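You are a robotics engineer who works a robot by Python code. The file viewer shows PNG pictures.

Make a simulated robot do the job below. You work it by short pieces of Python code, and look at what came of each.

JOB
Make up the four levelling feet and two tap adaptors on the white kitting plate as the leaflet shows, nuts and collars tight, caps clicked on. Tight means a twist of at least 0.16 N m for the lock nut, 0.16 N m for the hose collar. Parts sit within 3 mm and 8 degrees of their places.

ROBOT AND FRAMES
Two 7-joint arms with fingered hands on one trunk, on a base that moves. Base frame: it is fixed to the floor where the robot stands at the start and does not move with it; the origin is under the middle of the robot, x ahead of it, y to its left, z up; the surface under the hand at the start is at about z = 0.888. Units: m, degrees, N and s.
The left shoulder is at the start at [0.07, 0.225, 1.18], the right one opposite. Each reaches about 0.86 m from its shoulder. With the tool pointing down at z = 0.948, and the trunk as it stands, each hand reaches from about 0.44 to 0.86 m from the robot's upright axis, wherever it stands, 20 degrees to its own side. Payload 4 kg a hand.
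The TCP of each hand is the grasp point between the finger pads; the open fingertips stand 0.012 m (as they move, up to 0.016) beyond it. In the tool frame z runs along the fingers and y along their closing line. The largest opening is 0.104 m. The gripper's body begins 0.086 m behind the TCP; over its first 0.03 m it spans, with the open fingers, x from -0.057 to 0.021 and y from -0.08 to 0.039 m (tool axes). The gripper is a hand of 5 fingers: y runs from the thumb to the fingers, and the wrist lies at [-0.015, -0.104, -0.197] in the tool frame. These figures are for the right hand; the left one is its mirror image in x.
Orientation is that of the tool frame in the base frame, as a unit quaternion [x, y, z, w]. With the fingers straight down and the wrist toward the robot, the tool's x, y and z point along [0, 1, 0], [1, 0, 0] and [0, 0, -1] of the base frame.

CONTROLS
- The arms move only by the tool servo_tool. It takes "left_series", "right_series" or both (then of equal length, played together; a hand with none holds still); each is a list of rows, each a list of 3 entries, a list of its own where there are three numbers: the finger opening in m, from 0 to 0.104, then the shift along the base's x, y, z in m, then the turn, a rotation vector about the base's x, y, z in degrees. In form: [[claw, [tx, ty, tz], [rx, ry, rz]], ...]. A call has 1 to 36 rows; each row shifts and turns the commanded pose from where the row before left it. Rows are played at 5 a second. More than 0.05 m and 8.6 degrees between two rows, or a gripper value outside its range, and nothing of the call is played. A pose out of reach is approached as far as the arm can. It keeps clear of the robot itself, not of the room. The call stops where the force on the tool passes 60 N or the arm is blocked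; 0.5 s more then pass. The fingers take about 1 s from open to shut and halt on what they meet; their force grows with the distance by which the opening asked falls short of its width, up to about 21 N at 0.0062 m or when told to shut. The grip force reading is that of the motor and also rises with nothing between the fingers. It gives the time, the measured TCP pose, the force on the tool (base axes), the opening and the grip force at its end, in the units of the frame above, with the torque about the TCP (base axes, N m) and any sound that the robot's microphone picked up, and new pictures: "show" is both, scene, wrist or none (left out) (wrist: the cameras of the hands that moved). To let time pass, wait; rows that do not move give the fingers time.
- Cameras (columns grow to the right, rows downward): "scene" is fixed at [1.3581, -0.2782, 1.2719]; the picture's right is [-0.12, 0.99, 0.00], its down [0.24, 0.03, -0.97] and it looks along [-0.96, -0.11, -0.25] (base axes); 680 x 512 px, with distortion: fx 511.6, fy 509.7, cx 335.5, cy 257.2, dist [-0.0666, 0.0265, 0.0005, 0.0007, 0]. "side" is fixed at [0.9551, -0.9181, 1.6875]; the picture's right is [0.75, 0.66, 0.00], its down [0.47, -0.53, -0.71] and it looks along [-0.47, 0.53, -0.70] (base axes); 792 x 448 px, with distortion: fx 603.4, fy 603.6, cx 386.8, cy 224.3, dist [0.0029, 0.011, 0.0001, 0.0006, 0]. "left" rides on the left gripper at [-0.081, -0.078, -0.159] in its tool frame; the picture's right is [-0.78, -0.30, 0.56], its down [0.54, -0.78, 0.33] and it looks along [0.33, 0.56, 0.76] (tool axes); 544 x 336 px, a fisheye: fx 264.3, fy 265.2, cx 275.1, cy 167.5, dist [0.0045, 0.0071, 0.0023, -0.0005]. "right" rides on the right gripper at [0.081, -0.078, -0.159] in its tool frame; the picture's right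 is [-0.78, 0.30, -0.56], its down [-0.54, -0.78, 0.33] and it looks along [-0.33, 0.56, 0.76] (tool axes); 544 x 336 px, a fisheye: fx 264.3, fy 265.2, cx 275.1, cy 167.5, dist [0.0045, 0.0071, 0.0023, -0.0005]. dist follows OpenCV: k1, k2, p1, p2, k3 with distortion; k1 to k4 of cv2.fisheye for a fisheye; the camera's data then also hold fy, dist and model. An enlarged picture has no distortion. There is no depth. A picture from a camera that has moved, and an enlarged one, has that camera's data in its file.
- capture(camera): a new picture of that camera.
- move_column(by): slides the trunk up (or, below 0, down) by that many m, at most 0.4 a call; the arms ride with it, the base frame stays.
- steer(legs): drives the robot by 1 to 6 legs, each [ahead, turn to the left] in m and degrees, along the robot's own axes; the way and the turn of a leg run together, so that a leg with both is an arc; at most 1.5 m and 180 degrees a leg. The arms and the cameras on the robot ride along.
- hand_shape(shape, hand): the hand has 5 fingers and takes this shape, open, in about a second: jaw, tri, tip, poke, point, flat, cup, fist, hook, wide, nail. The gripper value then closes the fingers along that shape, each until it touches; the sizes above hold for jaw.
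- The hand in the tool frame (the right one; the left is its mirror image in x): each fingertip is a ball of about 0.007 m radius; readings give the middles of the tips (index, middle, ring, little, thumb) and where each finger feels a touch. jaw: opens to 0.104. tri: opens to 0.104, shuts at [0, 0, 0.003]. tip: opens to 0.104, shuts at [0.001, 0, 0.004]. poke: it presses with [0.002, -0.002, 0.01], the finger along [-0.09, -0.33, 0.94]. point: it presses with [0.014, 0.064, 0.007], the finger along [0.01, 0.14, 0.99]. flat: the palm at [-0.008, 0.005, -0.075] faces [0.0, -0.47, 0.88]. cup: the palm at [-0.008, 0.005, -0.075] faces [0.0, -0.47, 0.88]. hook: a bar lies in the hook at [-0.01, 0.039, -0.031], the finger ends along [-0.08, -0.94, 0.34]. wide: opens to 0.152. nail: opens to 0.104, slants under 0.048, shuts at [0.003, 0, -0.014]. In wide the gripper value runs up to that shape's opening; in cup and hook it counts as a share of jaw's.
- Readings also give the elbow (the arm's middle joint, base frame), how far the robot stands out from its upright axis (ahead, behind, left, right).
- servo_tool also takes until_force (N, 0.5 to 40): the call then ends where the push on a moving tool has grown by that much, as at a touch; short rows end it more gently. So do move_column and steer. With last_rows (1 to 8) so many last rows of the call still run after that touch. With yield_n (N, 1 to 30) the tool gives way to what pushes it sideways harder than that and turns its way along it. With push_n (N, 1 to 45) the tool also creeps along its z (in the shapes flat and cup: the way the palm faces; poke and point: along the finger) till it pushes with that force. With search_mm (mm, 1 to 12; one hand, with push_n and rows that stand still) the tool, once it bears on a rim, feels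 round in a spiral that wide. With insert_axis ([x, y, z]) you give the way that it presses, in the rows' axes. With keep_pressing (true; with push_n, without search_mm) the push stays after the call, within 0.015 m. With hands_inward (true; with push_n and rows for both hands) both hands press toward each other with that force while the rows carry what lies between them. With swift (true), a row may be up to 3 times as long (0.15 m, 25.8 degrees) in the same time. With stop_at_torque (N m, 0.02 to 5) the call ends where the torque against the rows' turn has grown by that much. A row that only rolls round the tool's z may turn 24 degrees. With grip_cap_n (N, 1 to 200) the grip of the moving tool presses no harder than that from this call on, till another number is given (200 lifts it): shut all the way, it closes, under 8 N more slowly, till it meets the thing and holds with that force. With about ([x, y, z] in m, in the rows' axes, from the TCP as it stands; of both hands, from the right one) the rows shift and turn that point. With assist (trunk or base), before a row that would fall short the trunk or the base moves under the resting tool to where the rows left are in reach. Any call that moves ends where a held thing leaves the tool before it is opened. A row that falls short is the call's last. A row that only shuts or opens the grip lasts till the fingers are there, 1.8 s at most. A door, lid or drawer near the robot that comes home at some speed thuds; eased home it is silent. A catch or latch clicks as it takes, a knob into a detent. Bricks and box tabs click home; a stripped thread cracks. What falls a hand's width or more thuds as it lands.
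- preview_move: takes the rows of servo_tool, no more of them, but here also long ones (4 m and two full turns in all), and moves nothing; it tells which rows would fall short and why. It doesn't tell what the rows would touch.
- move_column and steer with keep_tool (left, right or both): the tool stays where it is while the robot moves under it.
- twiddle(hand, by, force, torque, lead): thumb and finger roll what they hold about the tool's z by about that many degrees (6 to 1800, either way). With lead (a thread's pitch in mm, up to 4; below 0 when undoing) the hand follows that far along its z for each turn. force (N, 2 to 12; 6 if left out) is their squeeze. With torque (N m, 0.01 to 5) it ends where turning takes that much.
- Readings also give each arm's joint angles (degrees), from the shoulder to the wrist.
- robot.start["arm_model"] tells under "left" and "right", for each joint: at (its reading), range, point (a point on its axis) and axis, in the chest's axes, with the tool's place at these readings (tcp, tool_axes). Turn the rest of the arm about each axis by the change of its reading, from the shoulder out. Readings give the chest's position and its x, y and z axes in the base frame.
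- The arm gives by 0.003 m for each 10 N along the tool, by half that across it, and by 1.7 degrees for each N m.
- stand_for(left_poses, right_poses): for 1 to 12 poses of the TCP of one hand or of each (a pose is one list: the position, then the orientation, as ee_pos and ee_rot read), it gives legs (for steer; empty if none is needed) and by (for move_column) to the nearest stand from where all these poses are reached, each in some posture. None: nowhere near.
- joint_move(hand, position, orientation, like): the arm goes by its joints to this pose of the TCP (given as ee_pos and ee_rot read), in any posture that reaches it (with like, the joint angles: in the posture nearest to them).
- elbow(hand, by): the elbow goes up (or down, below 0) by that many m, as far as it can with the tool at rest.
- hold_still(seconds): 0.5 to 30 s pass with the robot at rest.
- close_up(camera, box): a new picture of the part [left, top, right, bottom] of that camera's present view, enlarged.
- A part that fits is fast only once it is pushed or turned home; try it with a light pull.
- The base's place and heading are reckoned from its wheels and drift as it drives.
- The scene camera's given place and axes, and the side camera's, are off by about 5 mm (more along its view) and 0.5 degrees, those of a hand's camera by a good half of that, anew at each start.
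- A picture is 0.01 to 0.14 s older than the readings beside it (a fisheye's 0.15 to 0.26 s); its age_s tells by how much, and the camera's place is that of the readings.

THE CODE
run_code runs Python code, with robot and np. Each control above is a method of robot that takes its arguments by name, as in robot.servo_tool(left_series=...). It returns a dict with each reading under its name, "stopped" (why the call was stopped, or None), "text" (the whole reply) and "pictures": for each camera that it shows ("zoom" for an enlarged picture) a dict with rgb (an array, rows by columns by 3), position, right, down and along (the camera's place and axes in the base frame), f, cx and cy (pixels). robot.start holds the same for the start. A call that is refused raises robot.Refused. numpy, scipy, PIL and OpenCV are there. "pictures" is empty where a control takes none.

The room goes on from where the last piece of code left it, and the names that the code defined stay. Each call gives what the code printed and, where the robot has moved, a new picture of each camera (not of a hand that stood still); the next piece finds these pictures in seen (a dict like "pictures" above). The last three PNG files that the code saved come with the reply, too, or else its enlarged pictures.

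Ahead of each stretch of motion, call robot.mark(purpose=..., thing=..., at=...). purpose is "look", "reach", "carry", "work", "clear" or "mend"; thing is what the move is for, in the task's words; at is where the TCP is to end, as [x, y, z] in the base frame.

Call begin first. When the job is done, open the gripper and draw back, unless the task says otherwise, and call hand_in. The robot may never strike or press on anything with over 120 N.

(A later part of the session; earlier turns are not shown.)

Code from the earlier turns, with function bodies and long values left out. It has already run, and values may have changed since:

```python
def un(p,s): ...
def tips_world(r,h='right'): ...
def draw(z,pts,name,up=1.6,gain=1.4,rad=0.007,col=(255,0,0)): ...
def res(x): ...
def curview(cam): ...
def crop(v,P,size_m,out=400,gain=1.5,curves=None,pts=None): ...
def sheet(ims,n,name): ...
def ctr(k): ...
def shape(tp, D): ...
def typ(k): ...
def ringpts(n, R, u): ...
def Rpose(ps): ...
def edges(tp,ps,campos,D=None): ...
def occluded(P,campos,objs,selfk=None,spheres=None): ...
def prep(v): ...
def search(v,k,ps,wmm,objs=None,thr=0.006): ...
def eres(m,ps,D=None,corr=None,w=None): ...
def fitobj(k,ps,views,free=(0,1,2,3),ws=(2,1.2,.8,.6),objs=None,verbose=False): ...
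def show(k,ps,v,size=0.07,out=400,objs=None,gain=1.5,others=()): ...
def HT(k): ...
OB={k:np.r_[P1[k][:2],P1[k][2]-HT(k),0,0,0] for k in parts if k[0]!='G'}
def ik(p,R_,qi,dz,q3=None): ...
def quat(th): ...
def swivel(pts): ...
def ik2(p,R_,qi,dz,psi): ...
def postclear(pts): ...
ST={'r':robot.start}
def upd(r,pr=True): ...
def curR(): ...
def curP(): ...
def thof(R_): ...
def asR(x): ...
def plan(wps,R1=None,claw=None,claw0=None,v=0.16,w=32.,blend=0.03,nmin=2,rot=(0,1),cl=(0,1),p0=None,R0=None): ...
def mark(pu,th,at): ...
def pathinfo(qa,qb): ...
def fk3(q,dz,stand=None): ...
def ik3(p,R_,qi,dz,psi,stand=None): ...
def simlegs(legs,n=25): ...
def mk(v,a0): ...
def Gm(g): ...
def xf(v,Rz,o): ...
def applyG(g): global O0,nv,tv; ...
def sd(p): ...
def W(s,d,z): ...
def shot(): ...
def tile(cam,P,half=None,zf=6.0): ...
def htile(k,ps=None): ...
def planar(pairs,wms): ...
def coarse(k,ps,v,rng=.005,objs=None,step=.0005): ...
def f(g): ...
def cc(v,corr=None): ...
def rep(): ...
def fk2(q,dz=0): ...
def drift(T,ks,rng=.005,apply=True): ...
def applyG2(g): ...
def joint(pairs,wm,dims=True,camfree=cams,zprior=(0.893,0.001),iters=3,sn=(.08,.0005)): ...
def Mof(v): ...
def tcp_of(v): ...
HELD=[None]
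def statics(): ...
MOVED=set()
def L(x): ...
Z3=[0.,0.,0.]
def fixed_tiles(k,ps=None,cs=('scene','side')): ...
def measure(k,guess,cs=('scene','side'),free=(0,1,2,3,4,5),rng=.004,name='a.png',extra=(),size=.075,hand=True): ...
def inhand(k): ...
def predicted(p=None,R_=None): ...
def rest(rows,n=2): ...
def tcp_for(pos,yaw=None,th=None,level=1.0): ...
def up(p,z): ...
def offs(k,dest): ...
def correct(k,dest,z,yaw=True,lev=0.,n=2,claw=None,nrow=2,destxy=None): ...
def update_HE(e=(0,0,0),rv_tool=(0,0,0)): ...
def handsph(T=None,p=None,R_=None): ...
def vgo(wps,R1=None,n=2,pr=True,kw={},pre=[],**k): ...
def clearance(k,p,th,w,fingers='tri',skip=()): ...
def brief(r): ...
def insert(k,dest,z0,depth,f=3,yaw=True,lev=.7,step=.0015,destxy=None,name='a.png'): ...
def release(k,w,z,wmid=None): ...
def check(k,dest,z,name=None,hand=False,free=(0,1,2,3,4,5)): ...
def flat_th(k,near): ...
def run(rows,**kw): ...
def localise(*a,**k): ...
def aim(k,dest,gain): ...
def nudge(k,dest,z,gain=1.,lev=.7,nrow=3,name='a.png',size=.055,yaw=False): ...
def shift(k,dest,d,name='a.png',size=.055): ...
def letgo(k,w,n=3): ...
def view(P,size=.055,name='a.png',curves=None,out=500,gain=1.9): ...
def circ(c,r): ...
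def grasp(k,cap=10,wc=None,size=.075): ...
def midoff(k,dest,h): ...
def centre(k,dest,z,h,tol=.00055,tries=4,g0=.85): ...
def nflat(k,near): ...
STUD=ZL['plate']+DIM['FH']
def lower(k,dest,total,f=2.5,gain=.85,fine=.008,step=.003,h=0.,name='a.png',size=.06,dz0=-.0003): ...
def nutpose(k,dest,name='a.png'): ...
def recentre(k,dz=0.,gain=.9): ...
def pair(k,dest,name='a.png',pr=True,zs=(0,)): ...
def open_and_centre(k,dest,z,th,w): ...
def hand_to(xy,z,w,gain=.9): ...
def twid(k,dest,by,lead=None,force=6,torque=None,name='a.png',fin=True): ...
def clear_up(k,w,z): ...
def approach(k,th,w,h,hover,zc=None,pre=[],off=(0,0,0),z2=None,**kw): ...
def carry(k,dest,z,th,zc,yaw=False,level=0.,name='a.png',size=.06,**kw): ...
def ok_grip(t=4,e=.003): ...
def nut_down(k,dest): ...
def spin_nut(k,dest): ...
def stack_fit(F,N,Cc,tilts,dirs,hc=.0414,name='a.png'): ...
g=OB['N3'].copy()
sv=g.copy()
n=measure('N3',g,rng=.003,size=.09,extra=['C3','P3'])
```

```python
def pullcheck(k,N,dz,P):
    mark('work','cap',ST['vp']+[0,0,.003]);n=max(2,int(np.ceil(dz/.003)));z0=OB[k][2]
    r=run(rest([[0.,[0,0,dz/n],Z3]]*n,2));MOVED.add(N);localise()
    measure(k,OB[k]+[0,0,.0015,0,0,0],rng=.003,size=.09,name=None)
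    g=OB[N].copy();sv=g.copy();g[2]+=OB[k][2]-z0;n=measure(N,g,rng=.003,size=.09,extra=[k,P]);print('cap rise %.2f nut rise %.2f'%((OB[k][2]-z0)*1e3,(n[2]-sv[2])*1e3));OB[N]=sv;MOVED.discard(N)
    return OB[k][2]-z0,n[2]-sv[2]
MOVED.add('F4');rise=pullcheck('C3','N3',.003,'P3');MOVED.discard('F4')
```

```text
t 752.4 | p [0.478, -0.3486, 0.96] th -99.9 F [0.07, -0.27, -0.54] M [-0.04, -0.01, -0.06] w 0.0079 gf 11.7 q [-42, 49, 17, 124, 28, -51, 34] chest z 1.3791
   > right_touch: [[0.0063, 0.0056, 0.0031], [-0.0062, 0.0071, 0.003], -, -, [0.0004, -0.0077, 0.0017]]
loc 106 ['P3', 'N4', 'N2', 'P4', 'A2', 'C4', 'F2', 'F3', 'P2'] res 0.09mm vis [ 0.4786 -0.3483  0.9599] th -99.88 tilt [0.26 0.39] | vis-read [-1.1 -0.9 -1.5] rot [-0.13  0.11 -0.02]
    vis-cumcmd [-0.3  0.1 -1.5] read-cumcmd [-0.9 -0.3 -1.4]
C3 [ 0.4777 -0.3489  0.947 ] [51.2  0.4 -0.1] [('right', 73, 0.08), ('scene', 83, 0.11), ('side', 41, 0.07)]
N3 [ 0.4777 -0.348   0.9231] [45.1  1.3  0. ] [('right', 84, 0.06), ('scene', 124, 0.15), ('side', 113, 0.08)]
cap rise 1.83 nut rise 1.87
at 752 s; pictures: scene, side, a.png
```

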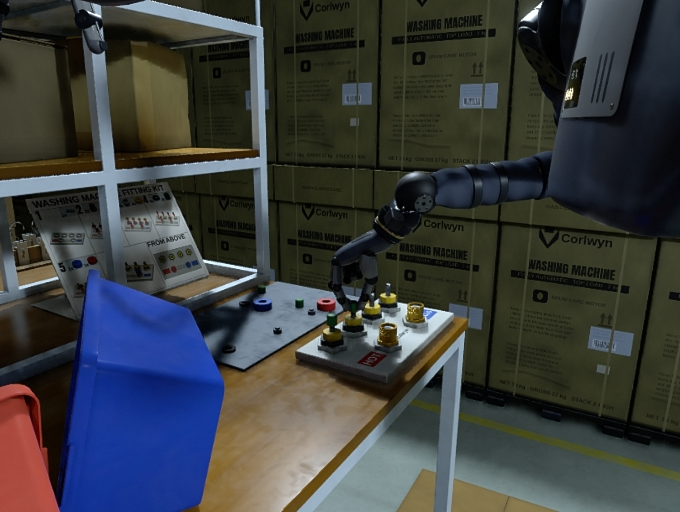

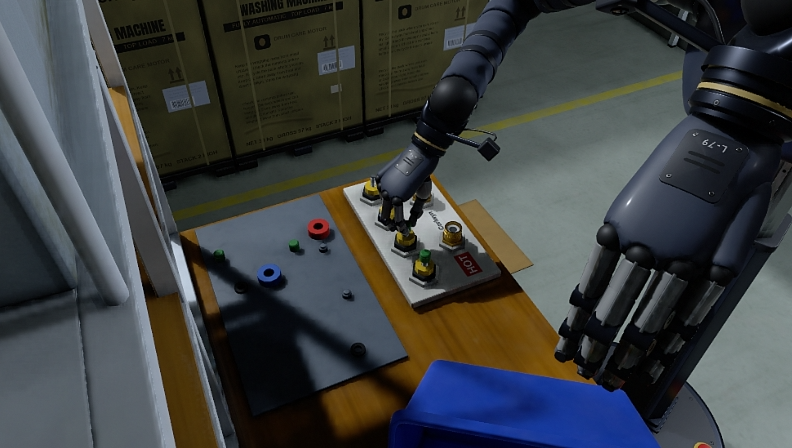

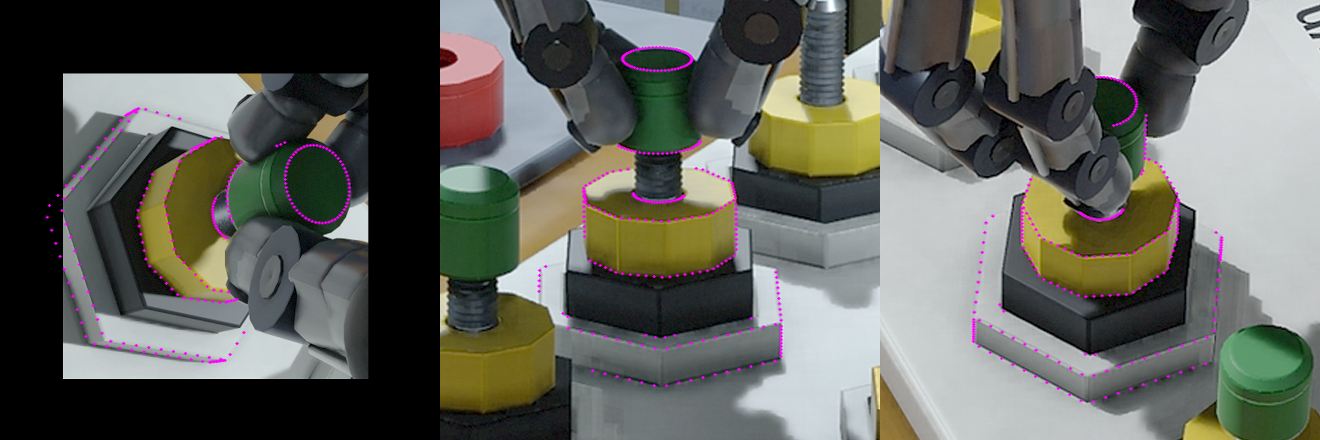

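```python
def setdown_open(k,dz,w=.028):
    mark('clear','cap',up(ST['vp'],.992));p0=ST['vp'].copy();R0=ST['vR'].copy()
    run([[0.,[0,0,-dz/2],Z3]]*2+[[w,Z3,Z3]]*2+[[w,[0,0,.002],Z3]],pr=False,grip_cap_n=10);HELD[0]=None;MOVED.discard(k)
    ST['vp'],ST['vR']=p0+[0,0,.002-dz],R0
setdown_open('C3',.0022)
approach('C1',-130,.028,.0140,.017,zc=.992,off=(0,.0008,0))
check('C3','F4',.9452,free=(0,1,2,4,5))
view(OB['C1'][:3]+[0,0,.015],.09)
```

```text
t 757.4 | p [0.3296, -0.4749, 0.9239] th -129.7 F [-0.79, -0.03, 0.3] M [-0.03, -0.02, -0.02] w 0.0288 gf 0.1 q [-4, 48, 3, 87, 24, -57, 44] chest z 1.3791
loc 107 ['C1', 'R', 'B', 'W1', 'C2'] res 0.04mm vis [ 0.3277 -0.4755  0.924 ] th -129.78 tilt [ 0.41 -0.05] | vis-read [-1.6  0.1  0.4] rot [-0.06 -0.1   0.05]
    vis-cumcmd [ 0.7 -0.4 -1.5] read-cumcmd [ 2.6  0.3 -1.7]
hover err [ 1.  -0.4 -0. ]
C3 [ 0.4773 -0.3483  0.9454] [51.2 -0.2  0.9] [('scene', 107, 0.08), ('side', 105, 0.15)]
offset to F4 xy mm [-0.85 -0.19] z 0.9454 yaw -11.7 tilt [-0.2  0.9]
at 757 s; pictures: scene, right, side, a.png
```

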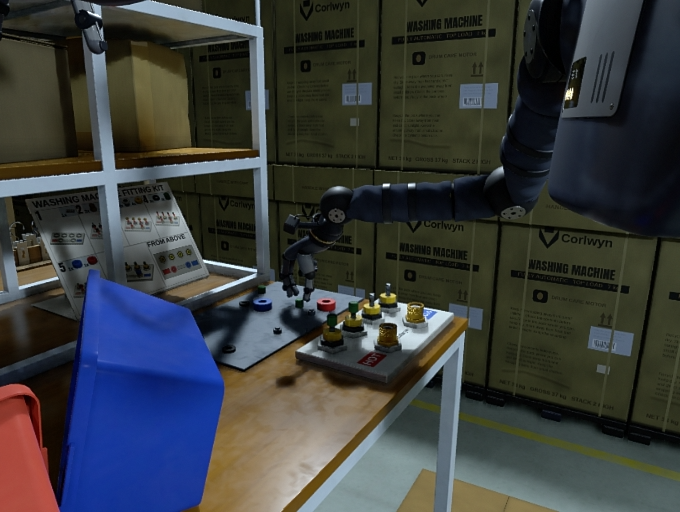

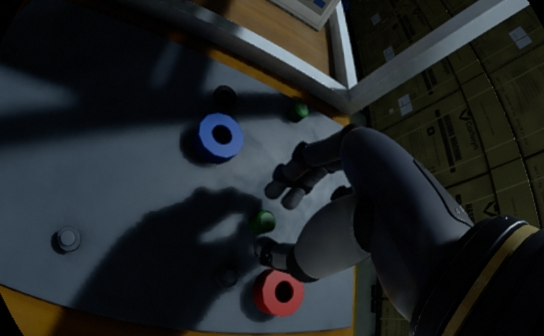

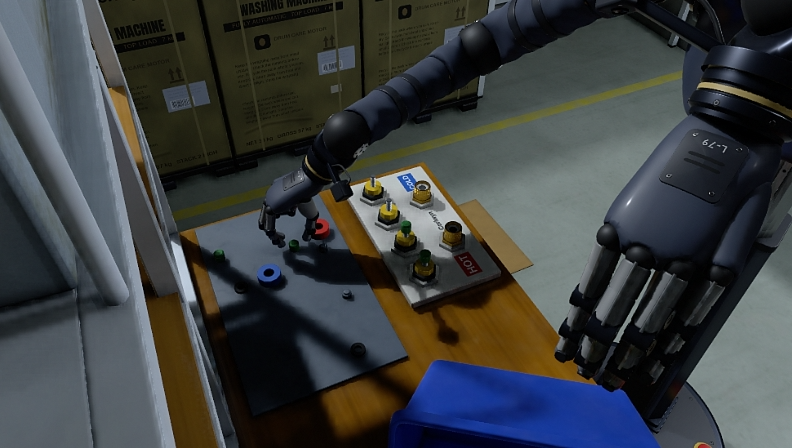

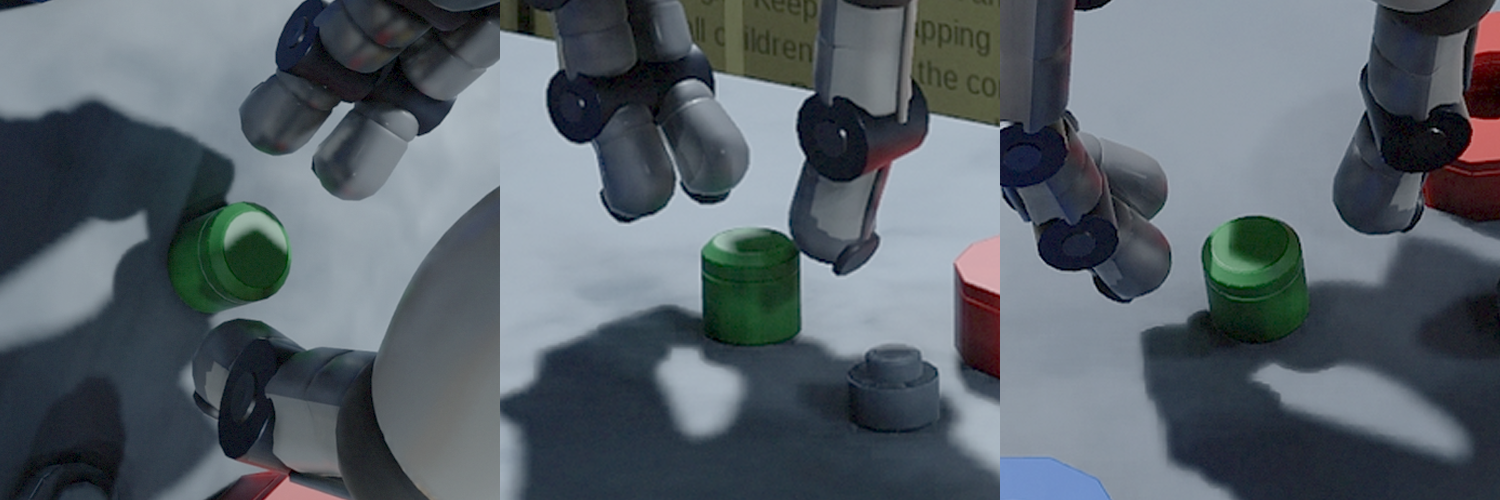

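```python
grasp('C1',cap=10,size=.06);ok_grip(t=6,e=.0035)
ST['ih']=(ST['ih'][0]-[0,0,.001],ST['ih'][1])
carry('C1','F2',STUD+.003,-103,.992,level=.5)
```

```text
t 759.8 | p [0.3285, -0.4747, 0.9088] th -129.7 F [0.18, 0.05, 0.24] M [0.0, -0.02, 0.02] w 0.0102 gf 9.9 q [-3, 47, 2, 84, 23, -55, 44] chest z 1.3791
   > right_touch: [[0.0051, 0.0085, 0.003], [-0.0067, 0.008, 0.0015], -, -, [0.0002, -0.0092, 0.0028]]
[[0.0096, 0.011, 0.0044], [-0.01, 0.0112, 0.004], [-0.0249, -0.0072, -0.0598], [-0.0355, -0.0085, -0.0654], [-0.0001, -0.0133, 0.0033]]
loc 108 ['R', 'B', 'W1', 'C2'] res 0.04mm vis [ 0.3265 -0.4762  0.9084] th -129.80 tilt [ 0.38 -0.12] | vis-read [-2.4  1.5 -2.2] rot [-0.07  0.01 -0.14]
    vis-cumcmd [ 0.2 -1.3 -0.2] read-cumcmd [2.2 0.2 0.2]
grasp err [-0.2 -1.1  1.3]
C1 [ 0.3251 -0.4762  0.8941] [-0.1  1.5 -0.9] [('right', 73, 0.17), ('scene', 66, 0.12), ('side', 78, 0.17)]
in hand: pos [-1.2  1.  14.3] axis [0.6 1.6]
t 762.8 | p [0.4129, -0.3146, 0.9723] th -103.2 F [-0.05, 0.14, -0.29] M [0.0, -0.05, 0.02] w 0.0092 gf 10.0 q [-52, 43, 33, 122, 39, -46, 21] chest z 1.3793
   > right_touch: [[0.0055, 0.0078, 0.0028], [-0.0062, 0.0076, 0.0032], -, -, [-0.0001, -0.0083, 0.0019]]
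loc 109 ['N2', 'F2', 'P2', 'N3', 'A1', 'C3', 'P3', 'N1', 'F4'] res 0.09mm vis [ 0.4128 -0.3158  0.9731] th -103.17 tilt [ 0.05 -1.11] | vis-read [-1.5  0.  -1.6] rot [-0.08 -0.17  0.09]
    vis-cumcmd [-0.8  0.4 -0.3] read-cumcmd [-0.7  1.7 -1.1]
C1 [ 0.4112 -0.3164  0.9588] [26.5 -0.   1.3] [('right', 74, 0.05), ('scene', 89, 0.17), ('side', 50, 0.14)]
in hand: pos [-1.5  0.6 14.3] axis [1.6 0.8]
offset to F2 xy mm [-1.23  2.13] z 0.9588 yaw 24.8 tilt [-0.   1.3]
at 763 s; pictures: scene, right, side, a.png
```

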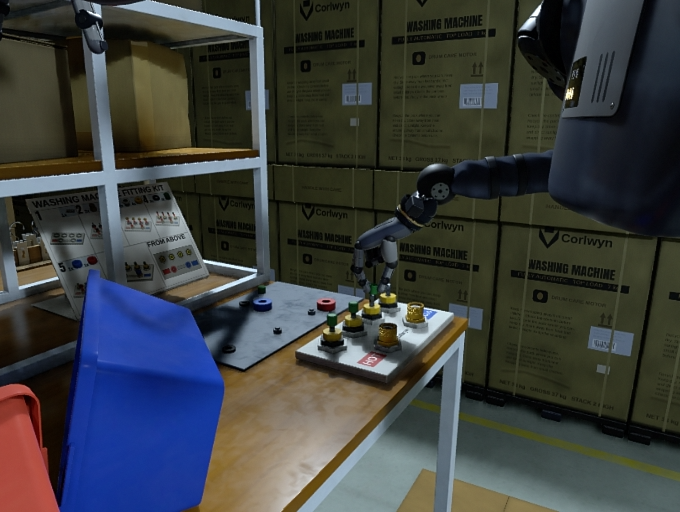

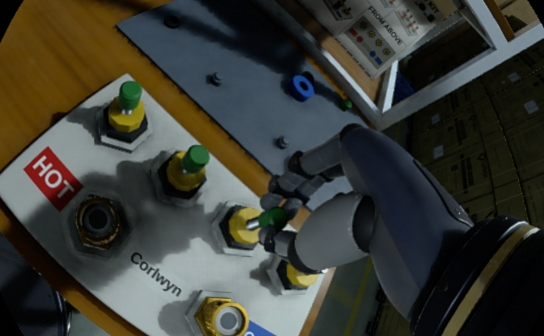

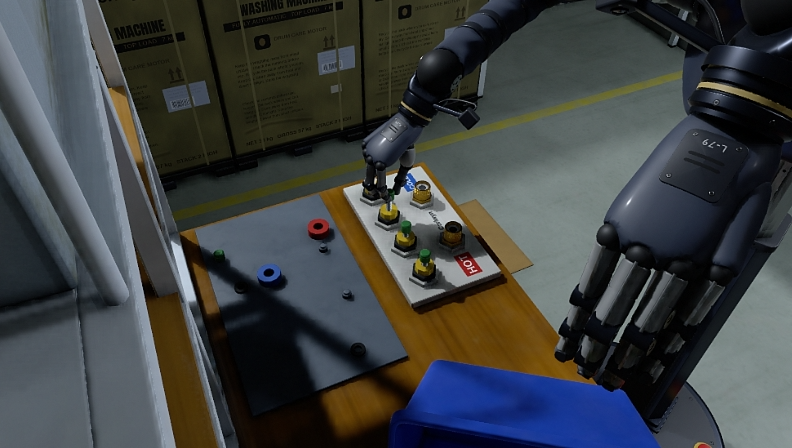

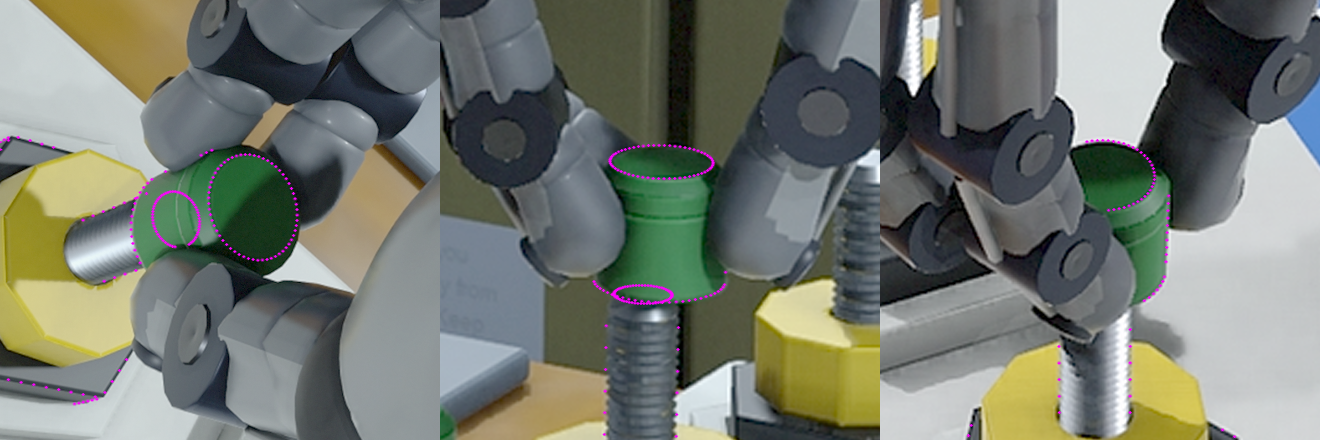

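```python
def cap_on(k,F,N,P):
    mark('carry','cap',ST['vp']-[0,0,OB[k][2]-.9465])
    lower(k,F,OB[k][2]-.9435,f=3,gain=.9,dz0=-.0006 if OB[k][2]>STUD+.003 else 0.,fine=.007)
    if not OB[k][2]<.9478: print('NOT DOWN');return False
    mark('work','cap',ST['vp']-[0,0,.002])
    e=(OB[F][:2]-OB[k][:2])*.6
    r=run([[0.,L(np.r_[e/2,-.0012]),Z3]]*2+[[0.,[0,0,-.0012],Z3]]*6+[[0.,Z3,Z3]],until_force=16,grip_cap_n=12)
    localise();measure(k,OB[k]-[0,0,.001,0,0,0],extra=[F],rng=.003,size=.07);offs(k,F);inhand(k)
    return 'snap' in r['text']
ok=cap_on('C1','F2','N2','P2');print(ok)
```

```text
t 765.5 | p [0.4158, -0.3168, 0.9603] th -103.2 F [0.3, 0.4, 1.1] M [0.01, 0.02, 0.01] w 0.0092 gf 10.2 q [-50, 43, 30, 120, 37, -45, 22] chest z 1.3793
   > right_touch: [[0.0053, 0.0068, 0.0037], [-0.0059, 0.0083, 0.0028], -, -, [-0.0003, -0.007, 0.0016]]
   > stopped in row 11 (right hand): the force on the tool changed by as much as was asked; the commanded pose now lies on the row's line, as far along as the tool got
loc 110 ['N2', 'F2', 'P2', 'N3', 'P3', 'C3', 'A1', 'N1', 'F4'] res 0.10mm vis [ 0.4149 -0.3186  0.9606] th -103.28 tilt [-0.05 -1.  ] | vis-read [-1.8 -1.1 -1.3] rot [-0.15  0.04  0.14]
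    vis-cumcmd [0. 0. 0.] read-cumcmd [ 0.9  1.8 -0.3]
C1 [ 0.4131 -0.319   0.9466] [26.4  0.6  1.1] [('right', 79, 0.06), ('scene', 87, 0.16), ('side', 50, 0.12)]
in hand: pos [-1.8  0.6 14. ] axis [1.4 1.3]
offset to F2 xy mm [ 0.65 -0.5 ] z 0.9466 yaw 24.6 tilt [0.6 1.1]
t 767.4 | p [0.4135, -0.3177, 0.9565] th -103.1 F [-1.8, 1.4, 12.1] M [-0.04, 0.01, 0.01] w 0.0106 gf 12.2 q [-50, 43, 29, 119, 37, -44, 21] chest z 1.3791
   > right_touch: [[0.0048, 0.006, 0.0034], [-0.0062, 0.007, 0.0049], -, -, [-0.0011, -0.0075, 0.0014]]
   > heard: snap
loc 111 ['N2', 'F2', 'P2', 'N3', 'P3', 'C3', 'A1', 'N1', 'F4'] res 0.11mm vis [ 0.4146 -0.3181  0.9572] th -103.17 tilt [-0.27 -1.44] | vis-read [-1.8  0.4 -0.1] rot [-0.03  0.03  0.15]
    vis-cumcmd [0.1 0.2 6.2] read-cumcmd [-1.   0.6  5.5]
C1 [ 0.4125 -0.3188  0.945 ] [26.4 -0.  -0.1] [('right', 75, 0.04), ('scene', 84, 0.11), ('side', 41, 0.13)]
offset to F2 xy mm [ 0.1  -0.33] z 0.9450 yaw 24.6 tilt [-0.  -0.1]
in hand: pos [-1.9  0.8 12.2] axis [-0.   1.5]
True
at 767 s; pictures: scene, right, side, a.png
```

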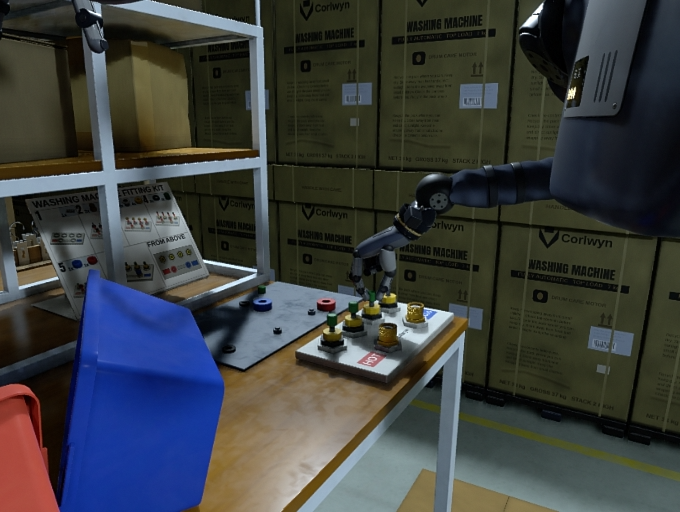

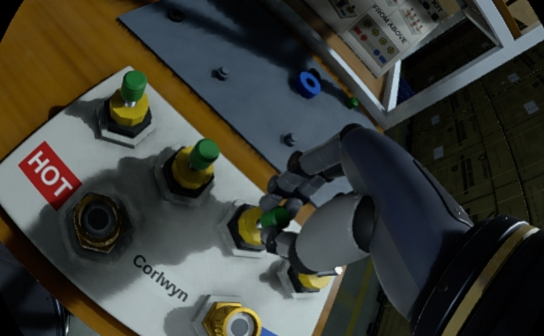

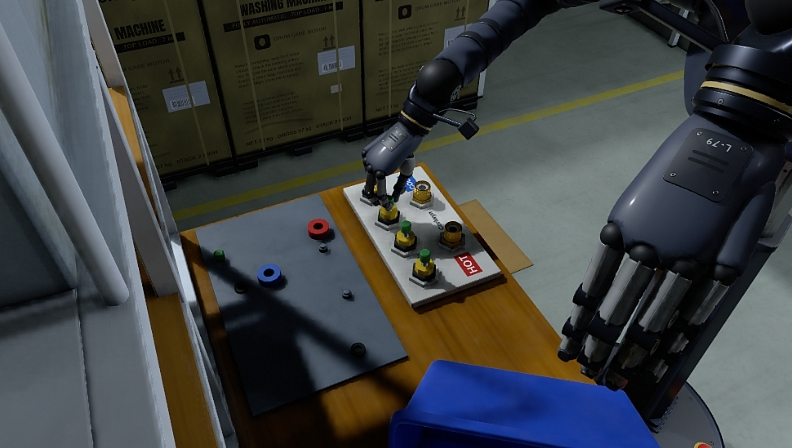

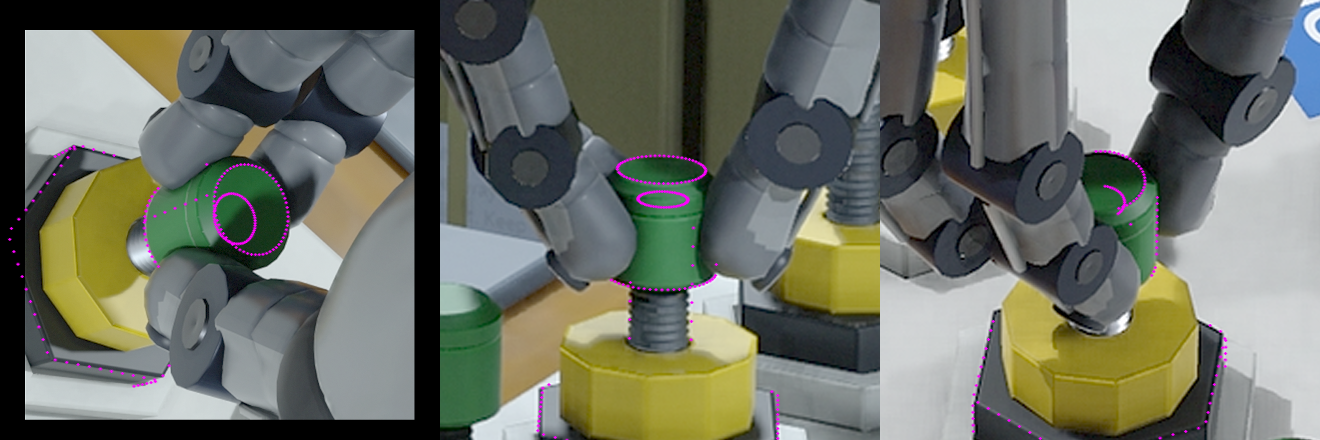

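```python
MOVED.add('F2');rise=pullcheck('C1','N2',.0105,'P2');MOVED.discard('F2')
assert rise[0]>.0004 and abs(rise[0]-rise[1])<.0005
setdown_open('C1',rise[0]+.0004)
approach('C2',-125,.028,.0138,.017,zc=.992,off=(-.0008,.0008,0))
check('C1','F2',.9452,free=(0,1,2,4,5))
view(OB['C2'][:3]+[0,0,.015],.09)
```

```text
t 768.7 | p [0.4136, -0.3182, 0.96] th -103.2 F [-0.02, 0.25, -1.42] M [-0.02, -0.02, 0.06] w 0.0087 gf 9.8 q [-50, 43, 30, 120, 38, -45, 21] chest z 1.3791
   > right_touch: [[0.0059, 0.0085, 0.0026], [-0.0061, 0.0083, 0.0035], -, -, [0.0001, -0.0065, 0.0024]]
loc 112 ['P2', 'N3', 'A1', 'P3', 'C3', 'N1', 'F1', 'F4', 'P1'] res 0.11mm vis [ 0.4139 -0.3182  0.9602] th -103.24 tilt [ 0.03 -0.95] | vis-read [-1.8 -2.1 -1.3] rot [-0.11 -0.14  0.08]
    vis-cumcmd [-0.6  0.1 -1.2] read-cumcmd [-0.9  0.1 -1.5]
C1 [ 0.4127 -0.3192  0.947 ] [26.4  0.7 -0.1] [('right', 73, 0.08), ('scene', 75, 0.11), ('side', 42, 0.21)]
N2 [ 0.4124 -0.3187  0.923 ] [67.9  1.2  0. ] [('right', 91, 0.11), ('scene', 133, 0.07), ('side', 116, 0.13)]
cap rise 1.94 nut rise 1.77
t 774.7 | p [0.249, -0.579, 0.925] th -124.8 F [-0.21, -0.34, 0.16] M [-0.01, 0.02, 0.0] w 0.0281 gf 0.0 q [31, 45, -11, 44, 35, -45, 15] chest z 1.3786
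loc 113 ['C2', 'B', 'W1'] res 0.04mm vis [ 0.2487 -0.5788  0.9263] th -125.00 tilt [0.16 0.01] | vis-read [-1.6 -0.3 -0.4] rot [-0.12 -0.23  0.03]
    vis-cumcmd [0.4 0.1 1.2] read-cumcmd [ 0.7 -0.1 -0.1]
hover err [ 1.  -0.   2.4]
C1 [ 0.412  -0.3182  0.9451] [26.4  1.6  0.2] [('scene', 108, 0.1), ('side', 105, 0.13)]
offset to F2 xy mm [-0.41  0.34] z 0.9451 yaw 24.6 tilt [1.6 0.2]
at 775 s; pictures: scene, right, side, a.png
```

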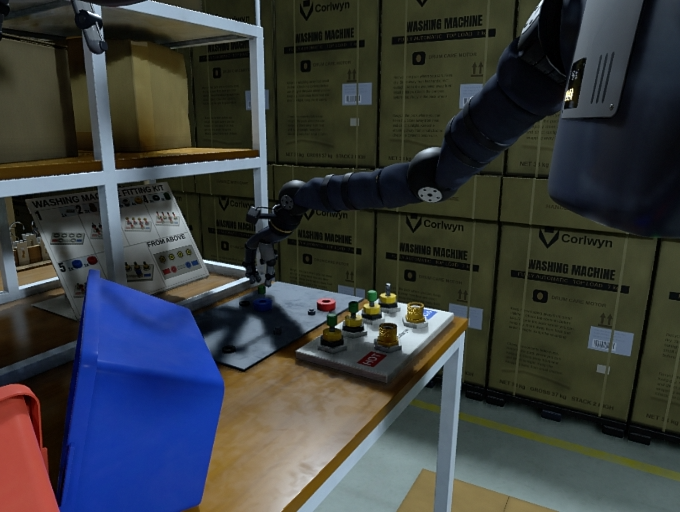

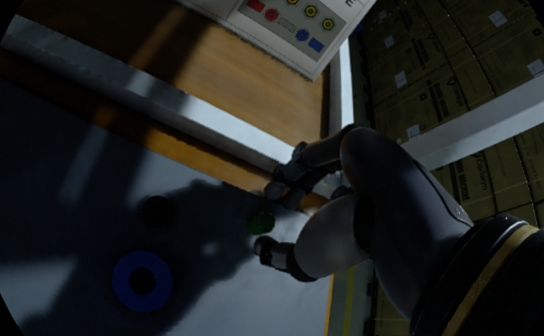

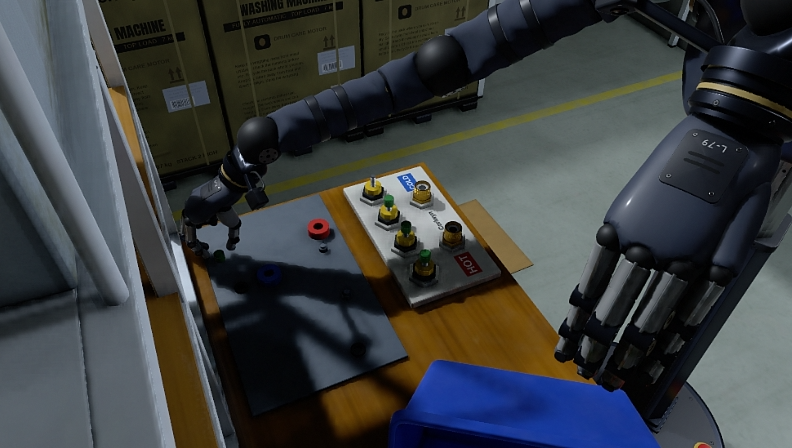

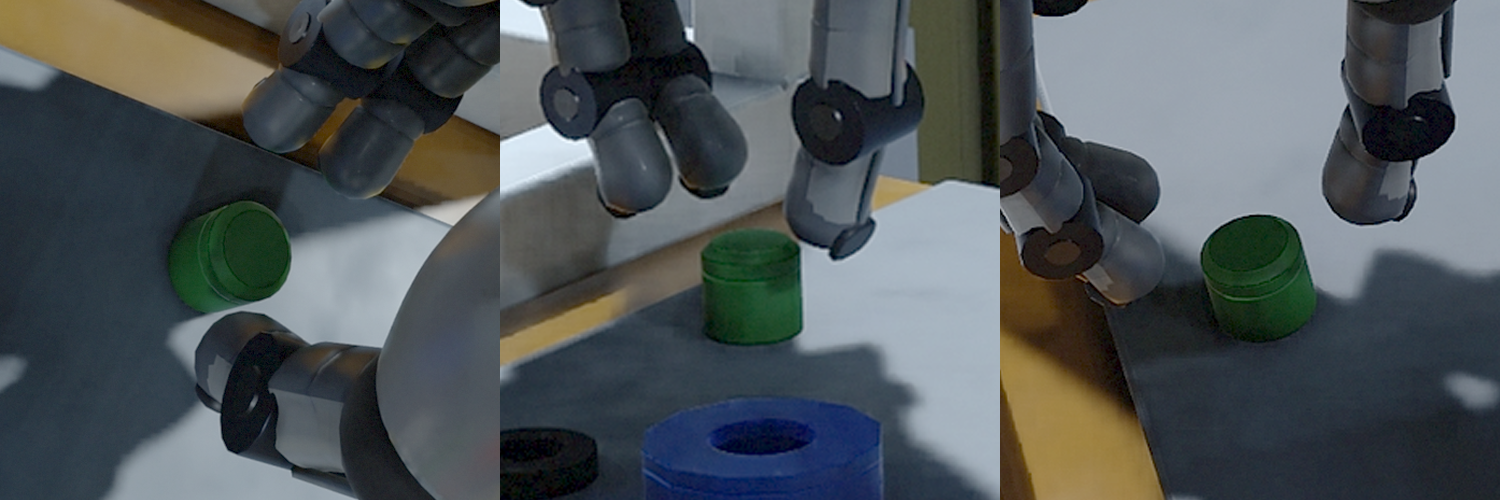

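```python
grasp('C2',cap=10,size=.06);ok_grip(t=6,e=.0035)
carry('C2','F1',STUD+.0035,-110,.992,level=.4)
```

```text
t 777.1 | p [0.2482, -0.5782, 0.9067] th -124.8 F [-0.12, -0.08, 0.12] M [-0.01, 0.04, -0.02] w 0.0093 gf 10.2 q [33, 43, -11, 39, 35, -42, 13] chest z 1.3786
   > right_touch: [[0.0053, 0.0064, 0.0041], [-0.0073, 0.0076, 0.0047], -, -, [-0.001, -0.0079, 0.0016]]
[[0.0078, 0.0101, 0.0036], [-0.0087, 0.0128, 0.0039], [-0.0246, -0.0067, -0.0605], [-0.0352, -0.0072, -0.0656], [-0.0008, -0.0127, 0.0026]]
loc 114 ['B', 'W1'] res 0.05mm vis [ 0.2479 -0.5793  0.9072] th -125.00 tilt [ 0.02 -0.06] | vis-read [-2.5 -1.4 -1.4] rot [-0.13 -0.02 -0.08]
    vis-cumcmd [ 0.2 -0.4  0.8] read-cumcmd [0.5 0.7 0.3]
grasp err [ 0.1 -0.5  0.3]
C2 [ 0.2458 -0.5784  0.8934] [ 5.1  2.7 -2.6] [('right', 75, 0.06), ('scene', 62, 0.11), ('side', 70, 0.18)]
in hand: pos [-2.2  0.4 13.8] axis [-0.5  3.7]
t 781.0 | p [0.349, -0.2885, 0.9729] th -110.0 F [-0.22, -0.23, 0.09] M [-0.03, -0.04, -0.02] w 0.0117 gf 10.2 q [-49, 35, 42, 116, 46, -49, 8] chest z 1.3796
   > right_touch: [[0.0046, 0.0041, 0.0035], [-0.0066, 0.0073, 0.004], -, -, [-0.0018, -0.0078, 0.0021]]
loc 115 ['N1', 'F1', 'P1', 'N2', 'C1', 'P2', 'A1', 'F2', 'N3'] res 0.09mm vis [ 0.3488 -0.2885  0.9732] th -110.18 tilt [-0.54 -1.61] | vis-read [-0.6  0.1 -0.4] rot [-0.27 -0.18 -0.01]
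    vis-cumcmd [-0.2  0.2 -0.2] read-cumcmd [ 0.   0.2 -0.5]
C2 [ 0.3458 -0.2875  0.9596] [19.9  3.7 -0.8] [('right', 72, 0.1), ('scene', 79, 0.14), ('side', 46, 0.12)]
in hand: pos [-3.1 -0.3 13.6] axis [0.6 5.5]
offset to F1 xy mm [-1.02  1.52] z 0.9596 yaw 17.1 tilt [ 3.7 -0.8]
at 781 s; pictures: scene, right, side, a.png
```

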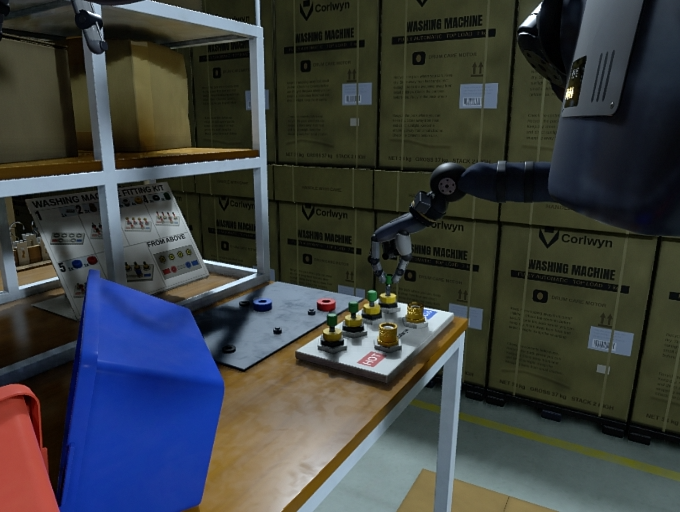

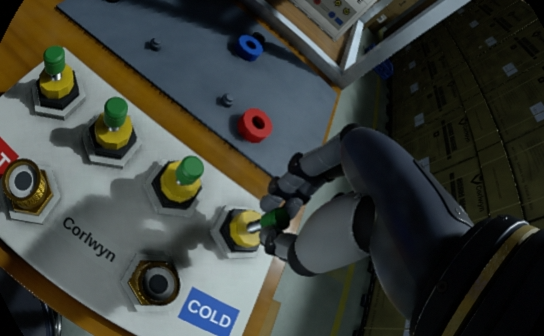

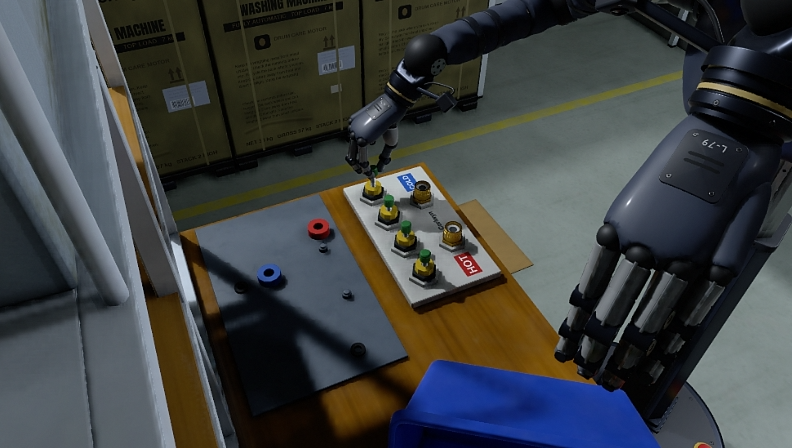

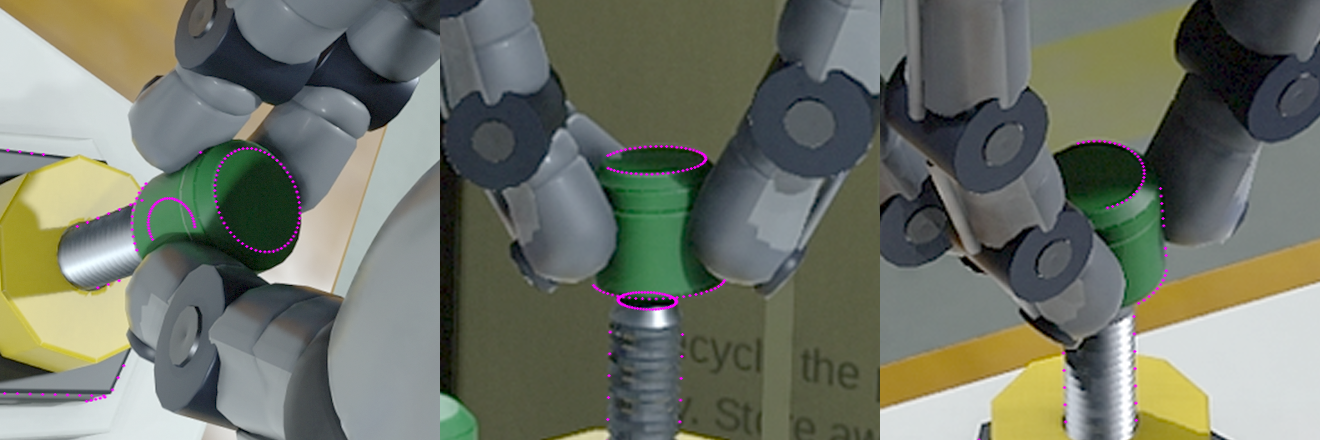

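```python
mark('carry','cap',ST['vp']-[0,0,.013])
e=nudge('C2','F1',STUD+.002,gain=.95,lev=.85,nrow=2)
if e<.0018 and np.degrees(np.linalg.norm(OB['C2'][4:]))<2.5:
    lower('C2','F1',OB['C2'][2]-.9435,f=3,gain=.8,dz0=0.,fine=.007)
```

```text
t 782.1 | p [0.3493, -0.2898, 0.9726] th -110.1 F [-0.05, -0.08, -0.25] M [-0.01, 0.0, -0.01] w 0.0117 gf 10.1 q [-49, 32, 42, 116, 45, -45, 7] chest z 1.3796
   > right_touch: [[0.0046, 0.0045, 0.0027], [-0.0073, 0.008, 0.0033], -, -, [-0.0016, -0.0079, 0.0019]]
loc 116 ['N1', 'F1', 'P1', 'N2', 'C1', 'P2', 'A1', 'F2', 'N3'] res 0.09mm vis [ 0.35   -0.2893  0.9723] th -110.21 tilt [-1.47 -4.74] | vis-read [-2.5  0.1  0. ] rot [-0.19 -0.05  0.02]
    vis-cumcmd [-0.2  0.  -0.4] read-cumcmd [-0.8 -0.4 -0. ]
C2 [ 0.3469 -0.2891  0.9589] [19.9  0.4  0.3] [('right', 71, 0.1), ('scene', 77, 0.14), ('side', 44, 0.13)]
in hand: pos [-3.  -0.3 13.3] axis [0.7 5.2]
offset to F1 xy mm [ 0.09 -0.14] z 0.9589 yaw 17.1 tilt [0.4 0.3]
t 784.9 | p [0.3509, -0.2892, 0.9596] th -110.2 F [-0.4, -0.1, 1.0] M [0.02, 0.01, -0.04] w 0.0115 gf 9.9 q [-48, 32, 40, 114, 44, -44, 6] chest z 1.3796
   > right_touch: [[0.0044, 0.0047, 0.0045], [-0.007, 0.0069, 0.0026], -, -, [-0.0014, -0.0087, 0.0018]]
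   > stopped in row 11 (right hand): the force on the tool changed by as much as was asked; the commanded pose now lies on the row's line, as far along as the tool got
loc 117 ['N1', 'F1', 'P1', 'N2', 'P2', 'C1', 'A1', 'F2', 'N3'] res 0.11mm vis [ 0.3502 -0.2896  0.96  ] th -110.17 tilt [-1.69 -4.76] | vis-read [-1.2 -0.5  0.3] rot [-0.27  0.08  0.08]
    vis-cumcmd [0. 0. 0.] read-cumcmd [ 0.7  0.4 -0.4]
C2 [ 0.3473 -0.289   0.9464] [19.9 -0.4  0.3] [('right', 71, 0.07), ('scene', 81, 0.1), ('side', 48, 0.11)]
in hand: pos [-3.  -0.7 13.5] axis [0.2 4.5]
offset to F1 xy mm [ 0.44 -0.02] z 0.9464 yaw 17.1 tilt [-0.4  0.3]
at 785 s; pictures: scene, right, side, a.png
```

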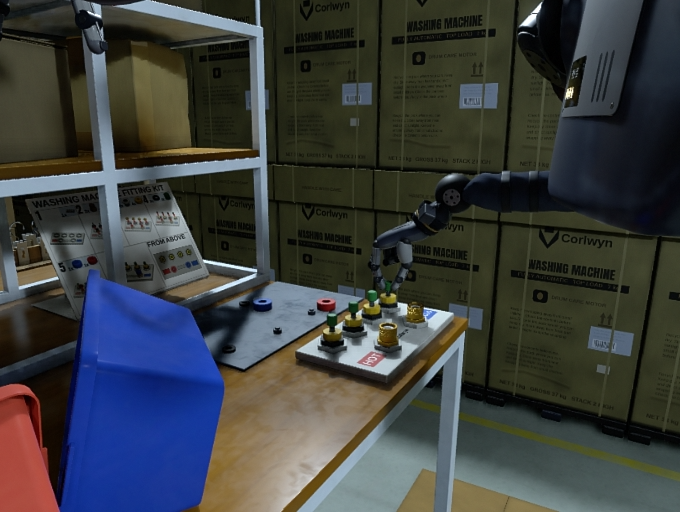

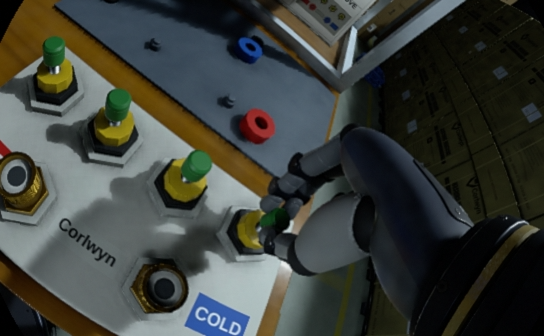

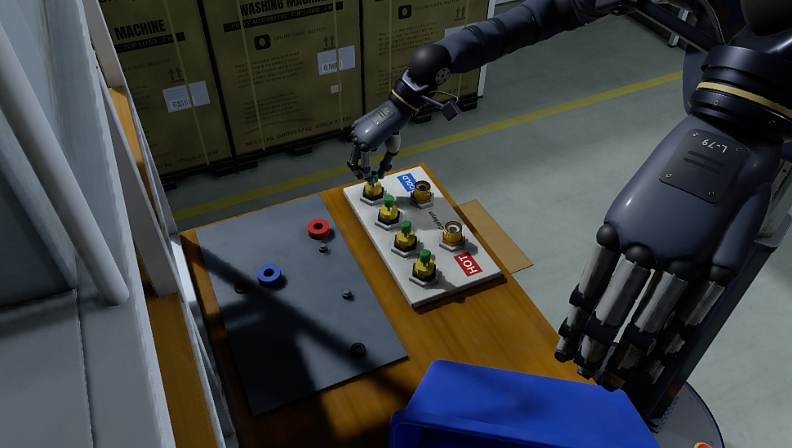

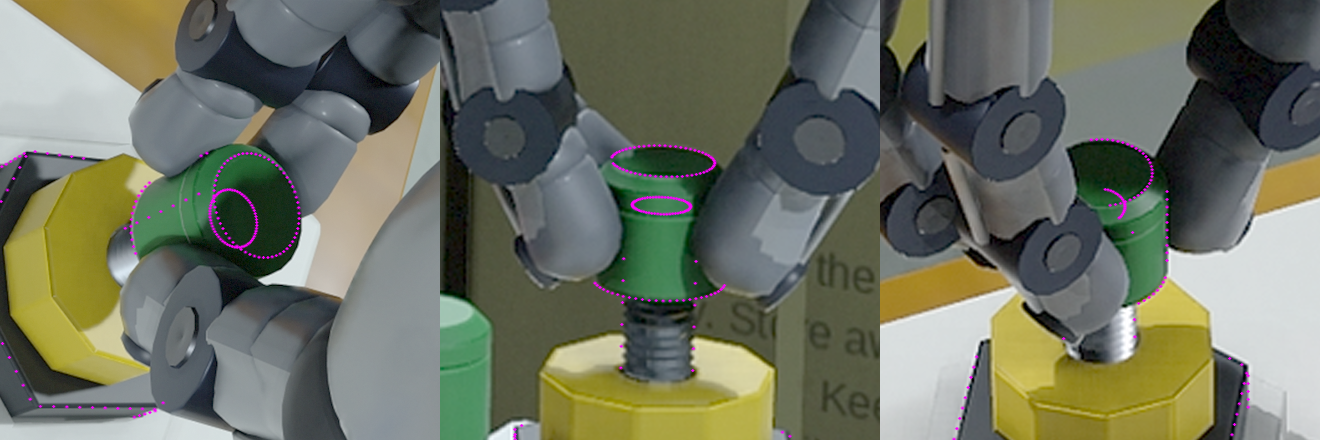

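```python
mark('work','cap',ST['vp']-[0,0,.002])
r=run([[0.,[0,0,-.0012],Z3]]*8+[[0.,Z3,Z3]],until_force=16,grip_cap_n=11)
localise();measure('C2',OB['C2']-[0,0,.001,0,0,0],extra=['F1'],rng=.003,size=.07);offs('C2','F1');inhand('C2')
if 'snap' in r['text']:
    MOVED.add('F1');rise=pullcheck('C2','N1',.0102,'P1');MOVED.discard('F1')
```

```text
t 786.9 | p [0.3496, -0.2891, 0.9568] th -110.1 F [-0.2, 1.1, 11.8] M [0.03, 0.02, 0.0] w 0.0118 gf 11.0 q [-48, 32, 40, 113, 44, -42, 6] chest z 1.3801
   > right_touch: [[0.0052, 0.0051, 0.0024], [-0.0072, 0.0071, 0.0029], -, -, [-0.0017, -0.0073, 0.0033]]
   > heard: snap
loc 118 ['N1', 'F1', 'P1', 'N2', 'P2', 'C1', 'A1', 'F2', 'N3'] res 0.11mm vis [ 0.3497 -0.2898  0.9567] th -110.17 tilt [-1.77 -5.18] | vis-read [-1.4 -0.2  0.2] rot [-0.21 -0.05  0.02]
    vis-cumcmd [-0.6 -0.2  6.3] read-cumcmd [-0.6  0.5  6.4]
C2 [ 0.3467 -0.2892  0.945 ] [19.9 -1.  -0.4] [('right', 63, 0.09), ('scene', 75, 0.08), ('side', 45, 0.16)]
offset to F1 xy mm [-0.17 -0.22] z 0.9450 yaw 17.1 tilt [-1.  -0.4]
in hand: pos [-3.1 -0.6 11.7] axis [-0.5  4.7]
t 788.2 | p [0.3496, -0.2883, 0.9586] th -110.3 F [-0.1, -0.39, -0.28] M [-0.03, 0.04, 0.0] w 0.0115 gf 11.1 q [-48, 32, 40, 114, 45, -43, 6] chest z 1.38
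   > right_touch: [[0.004, 0.0054, 0.0042], [-0.0079, 0.0066, 0.003], -, -, [-0.0016, -0.008, 0.0012]]
loc 119 ['P1', 'N2', 'P2', 'C1', 'A1', 'F2', 'N3', 'R', 'Q1'] res 0.07mm vis [ 0.3501 -0.2888  0.9581] th -110.28 tilt [-1.47 -4.54] | vis-read [-0.9 -0.2 -0.1] rot [-0.04 -0.06  0.06]
    vis-cumcmd [-0.1  0.8 -2.4] read-cumcmd [-0.6  1.3 -2. ]
C2 [ 0.3473 -0.2882  0.9458] [19.9 -1.4  0.8] [('right', 71, 0.11), ('scene', 81, 0.11), ('side', 48, 0.1)]
N1 [ 0.347  -0.2883  0.9218] [99.2 -0.9  0.8] [('right', 81, 0.04), ('scene', 133, 0.07), ('side', 115, 0.1)]
cap rise 0.76 nut rise 0.59
at 788 s; pictures: scene, side, a.png
```

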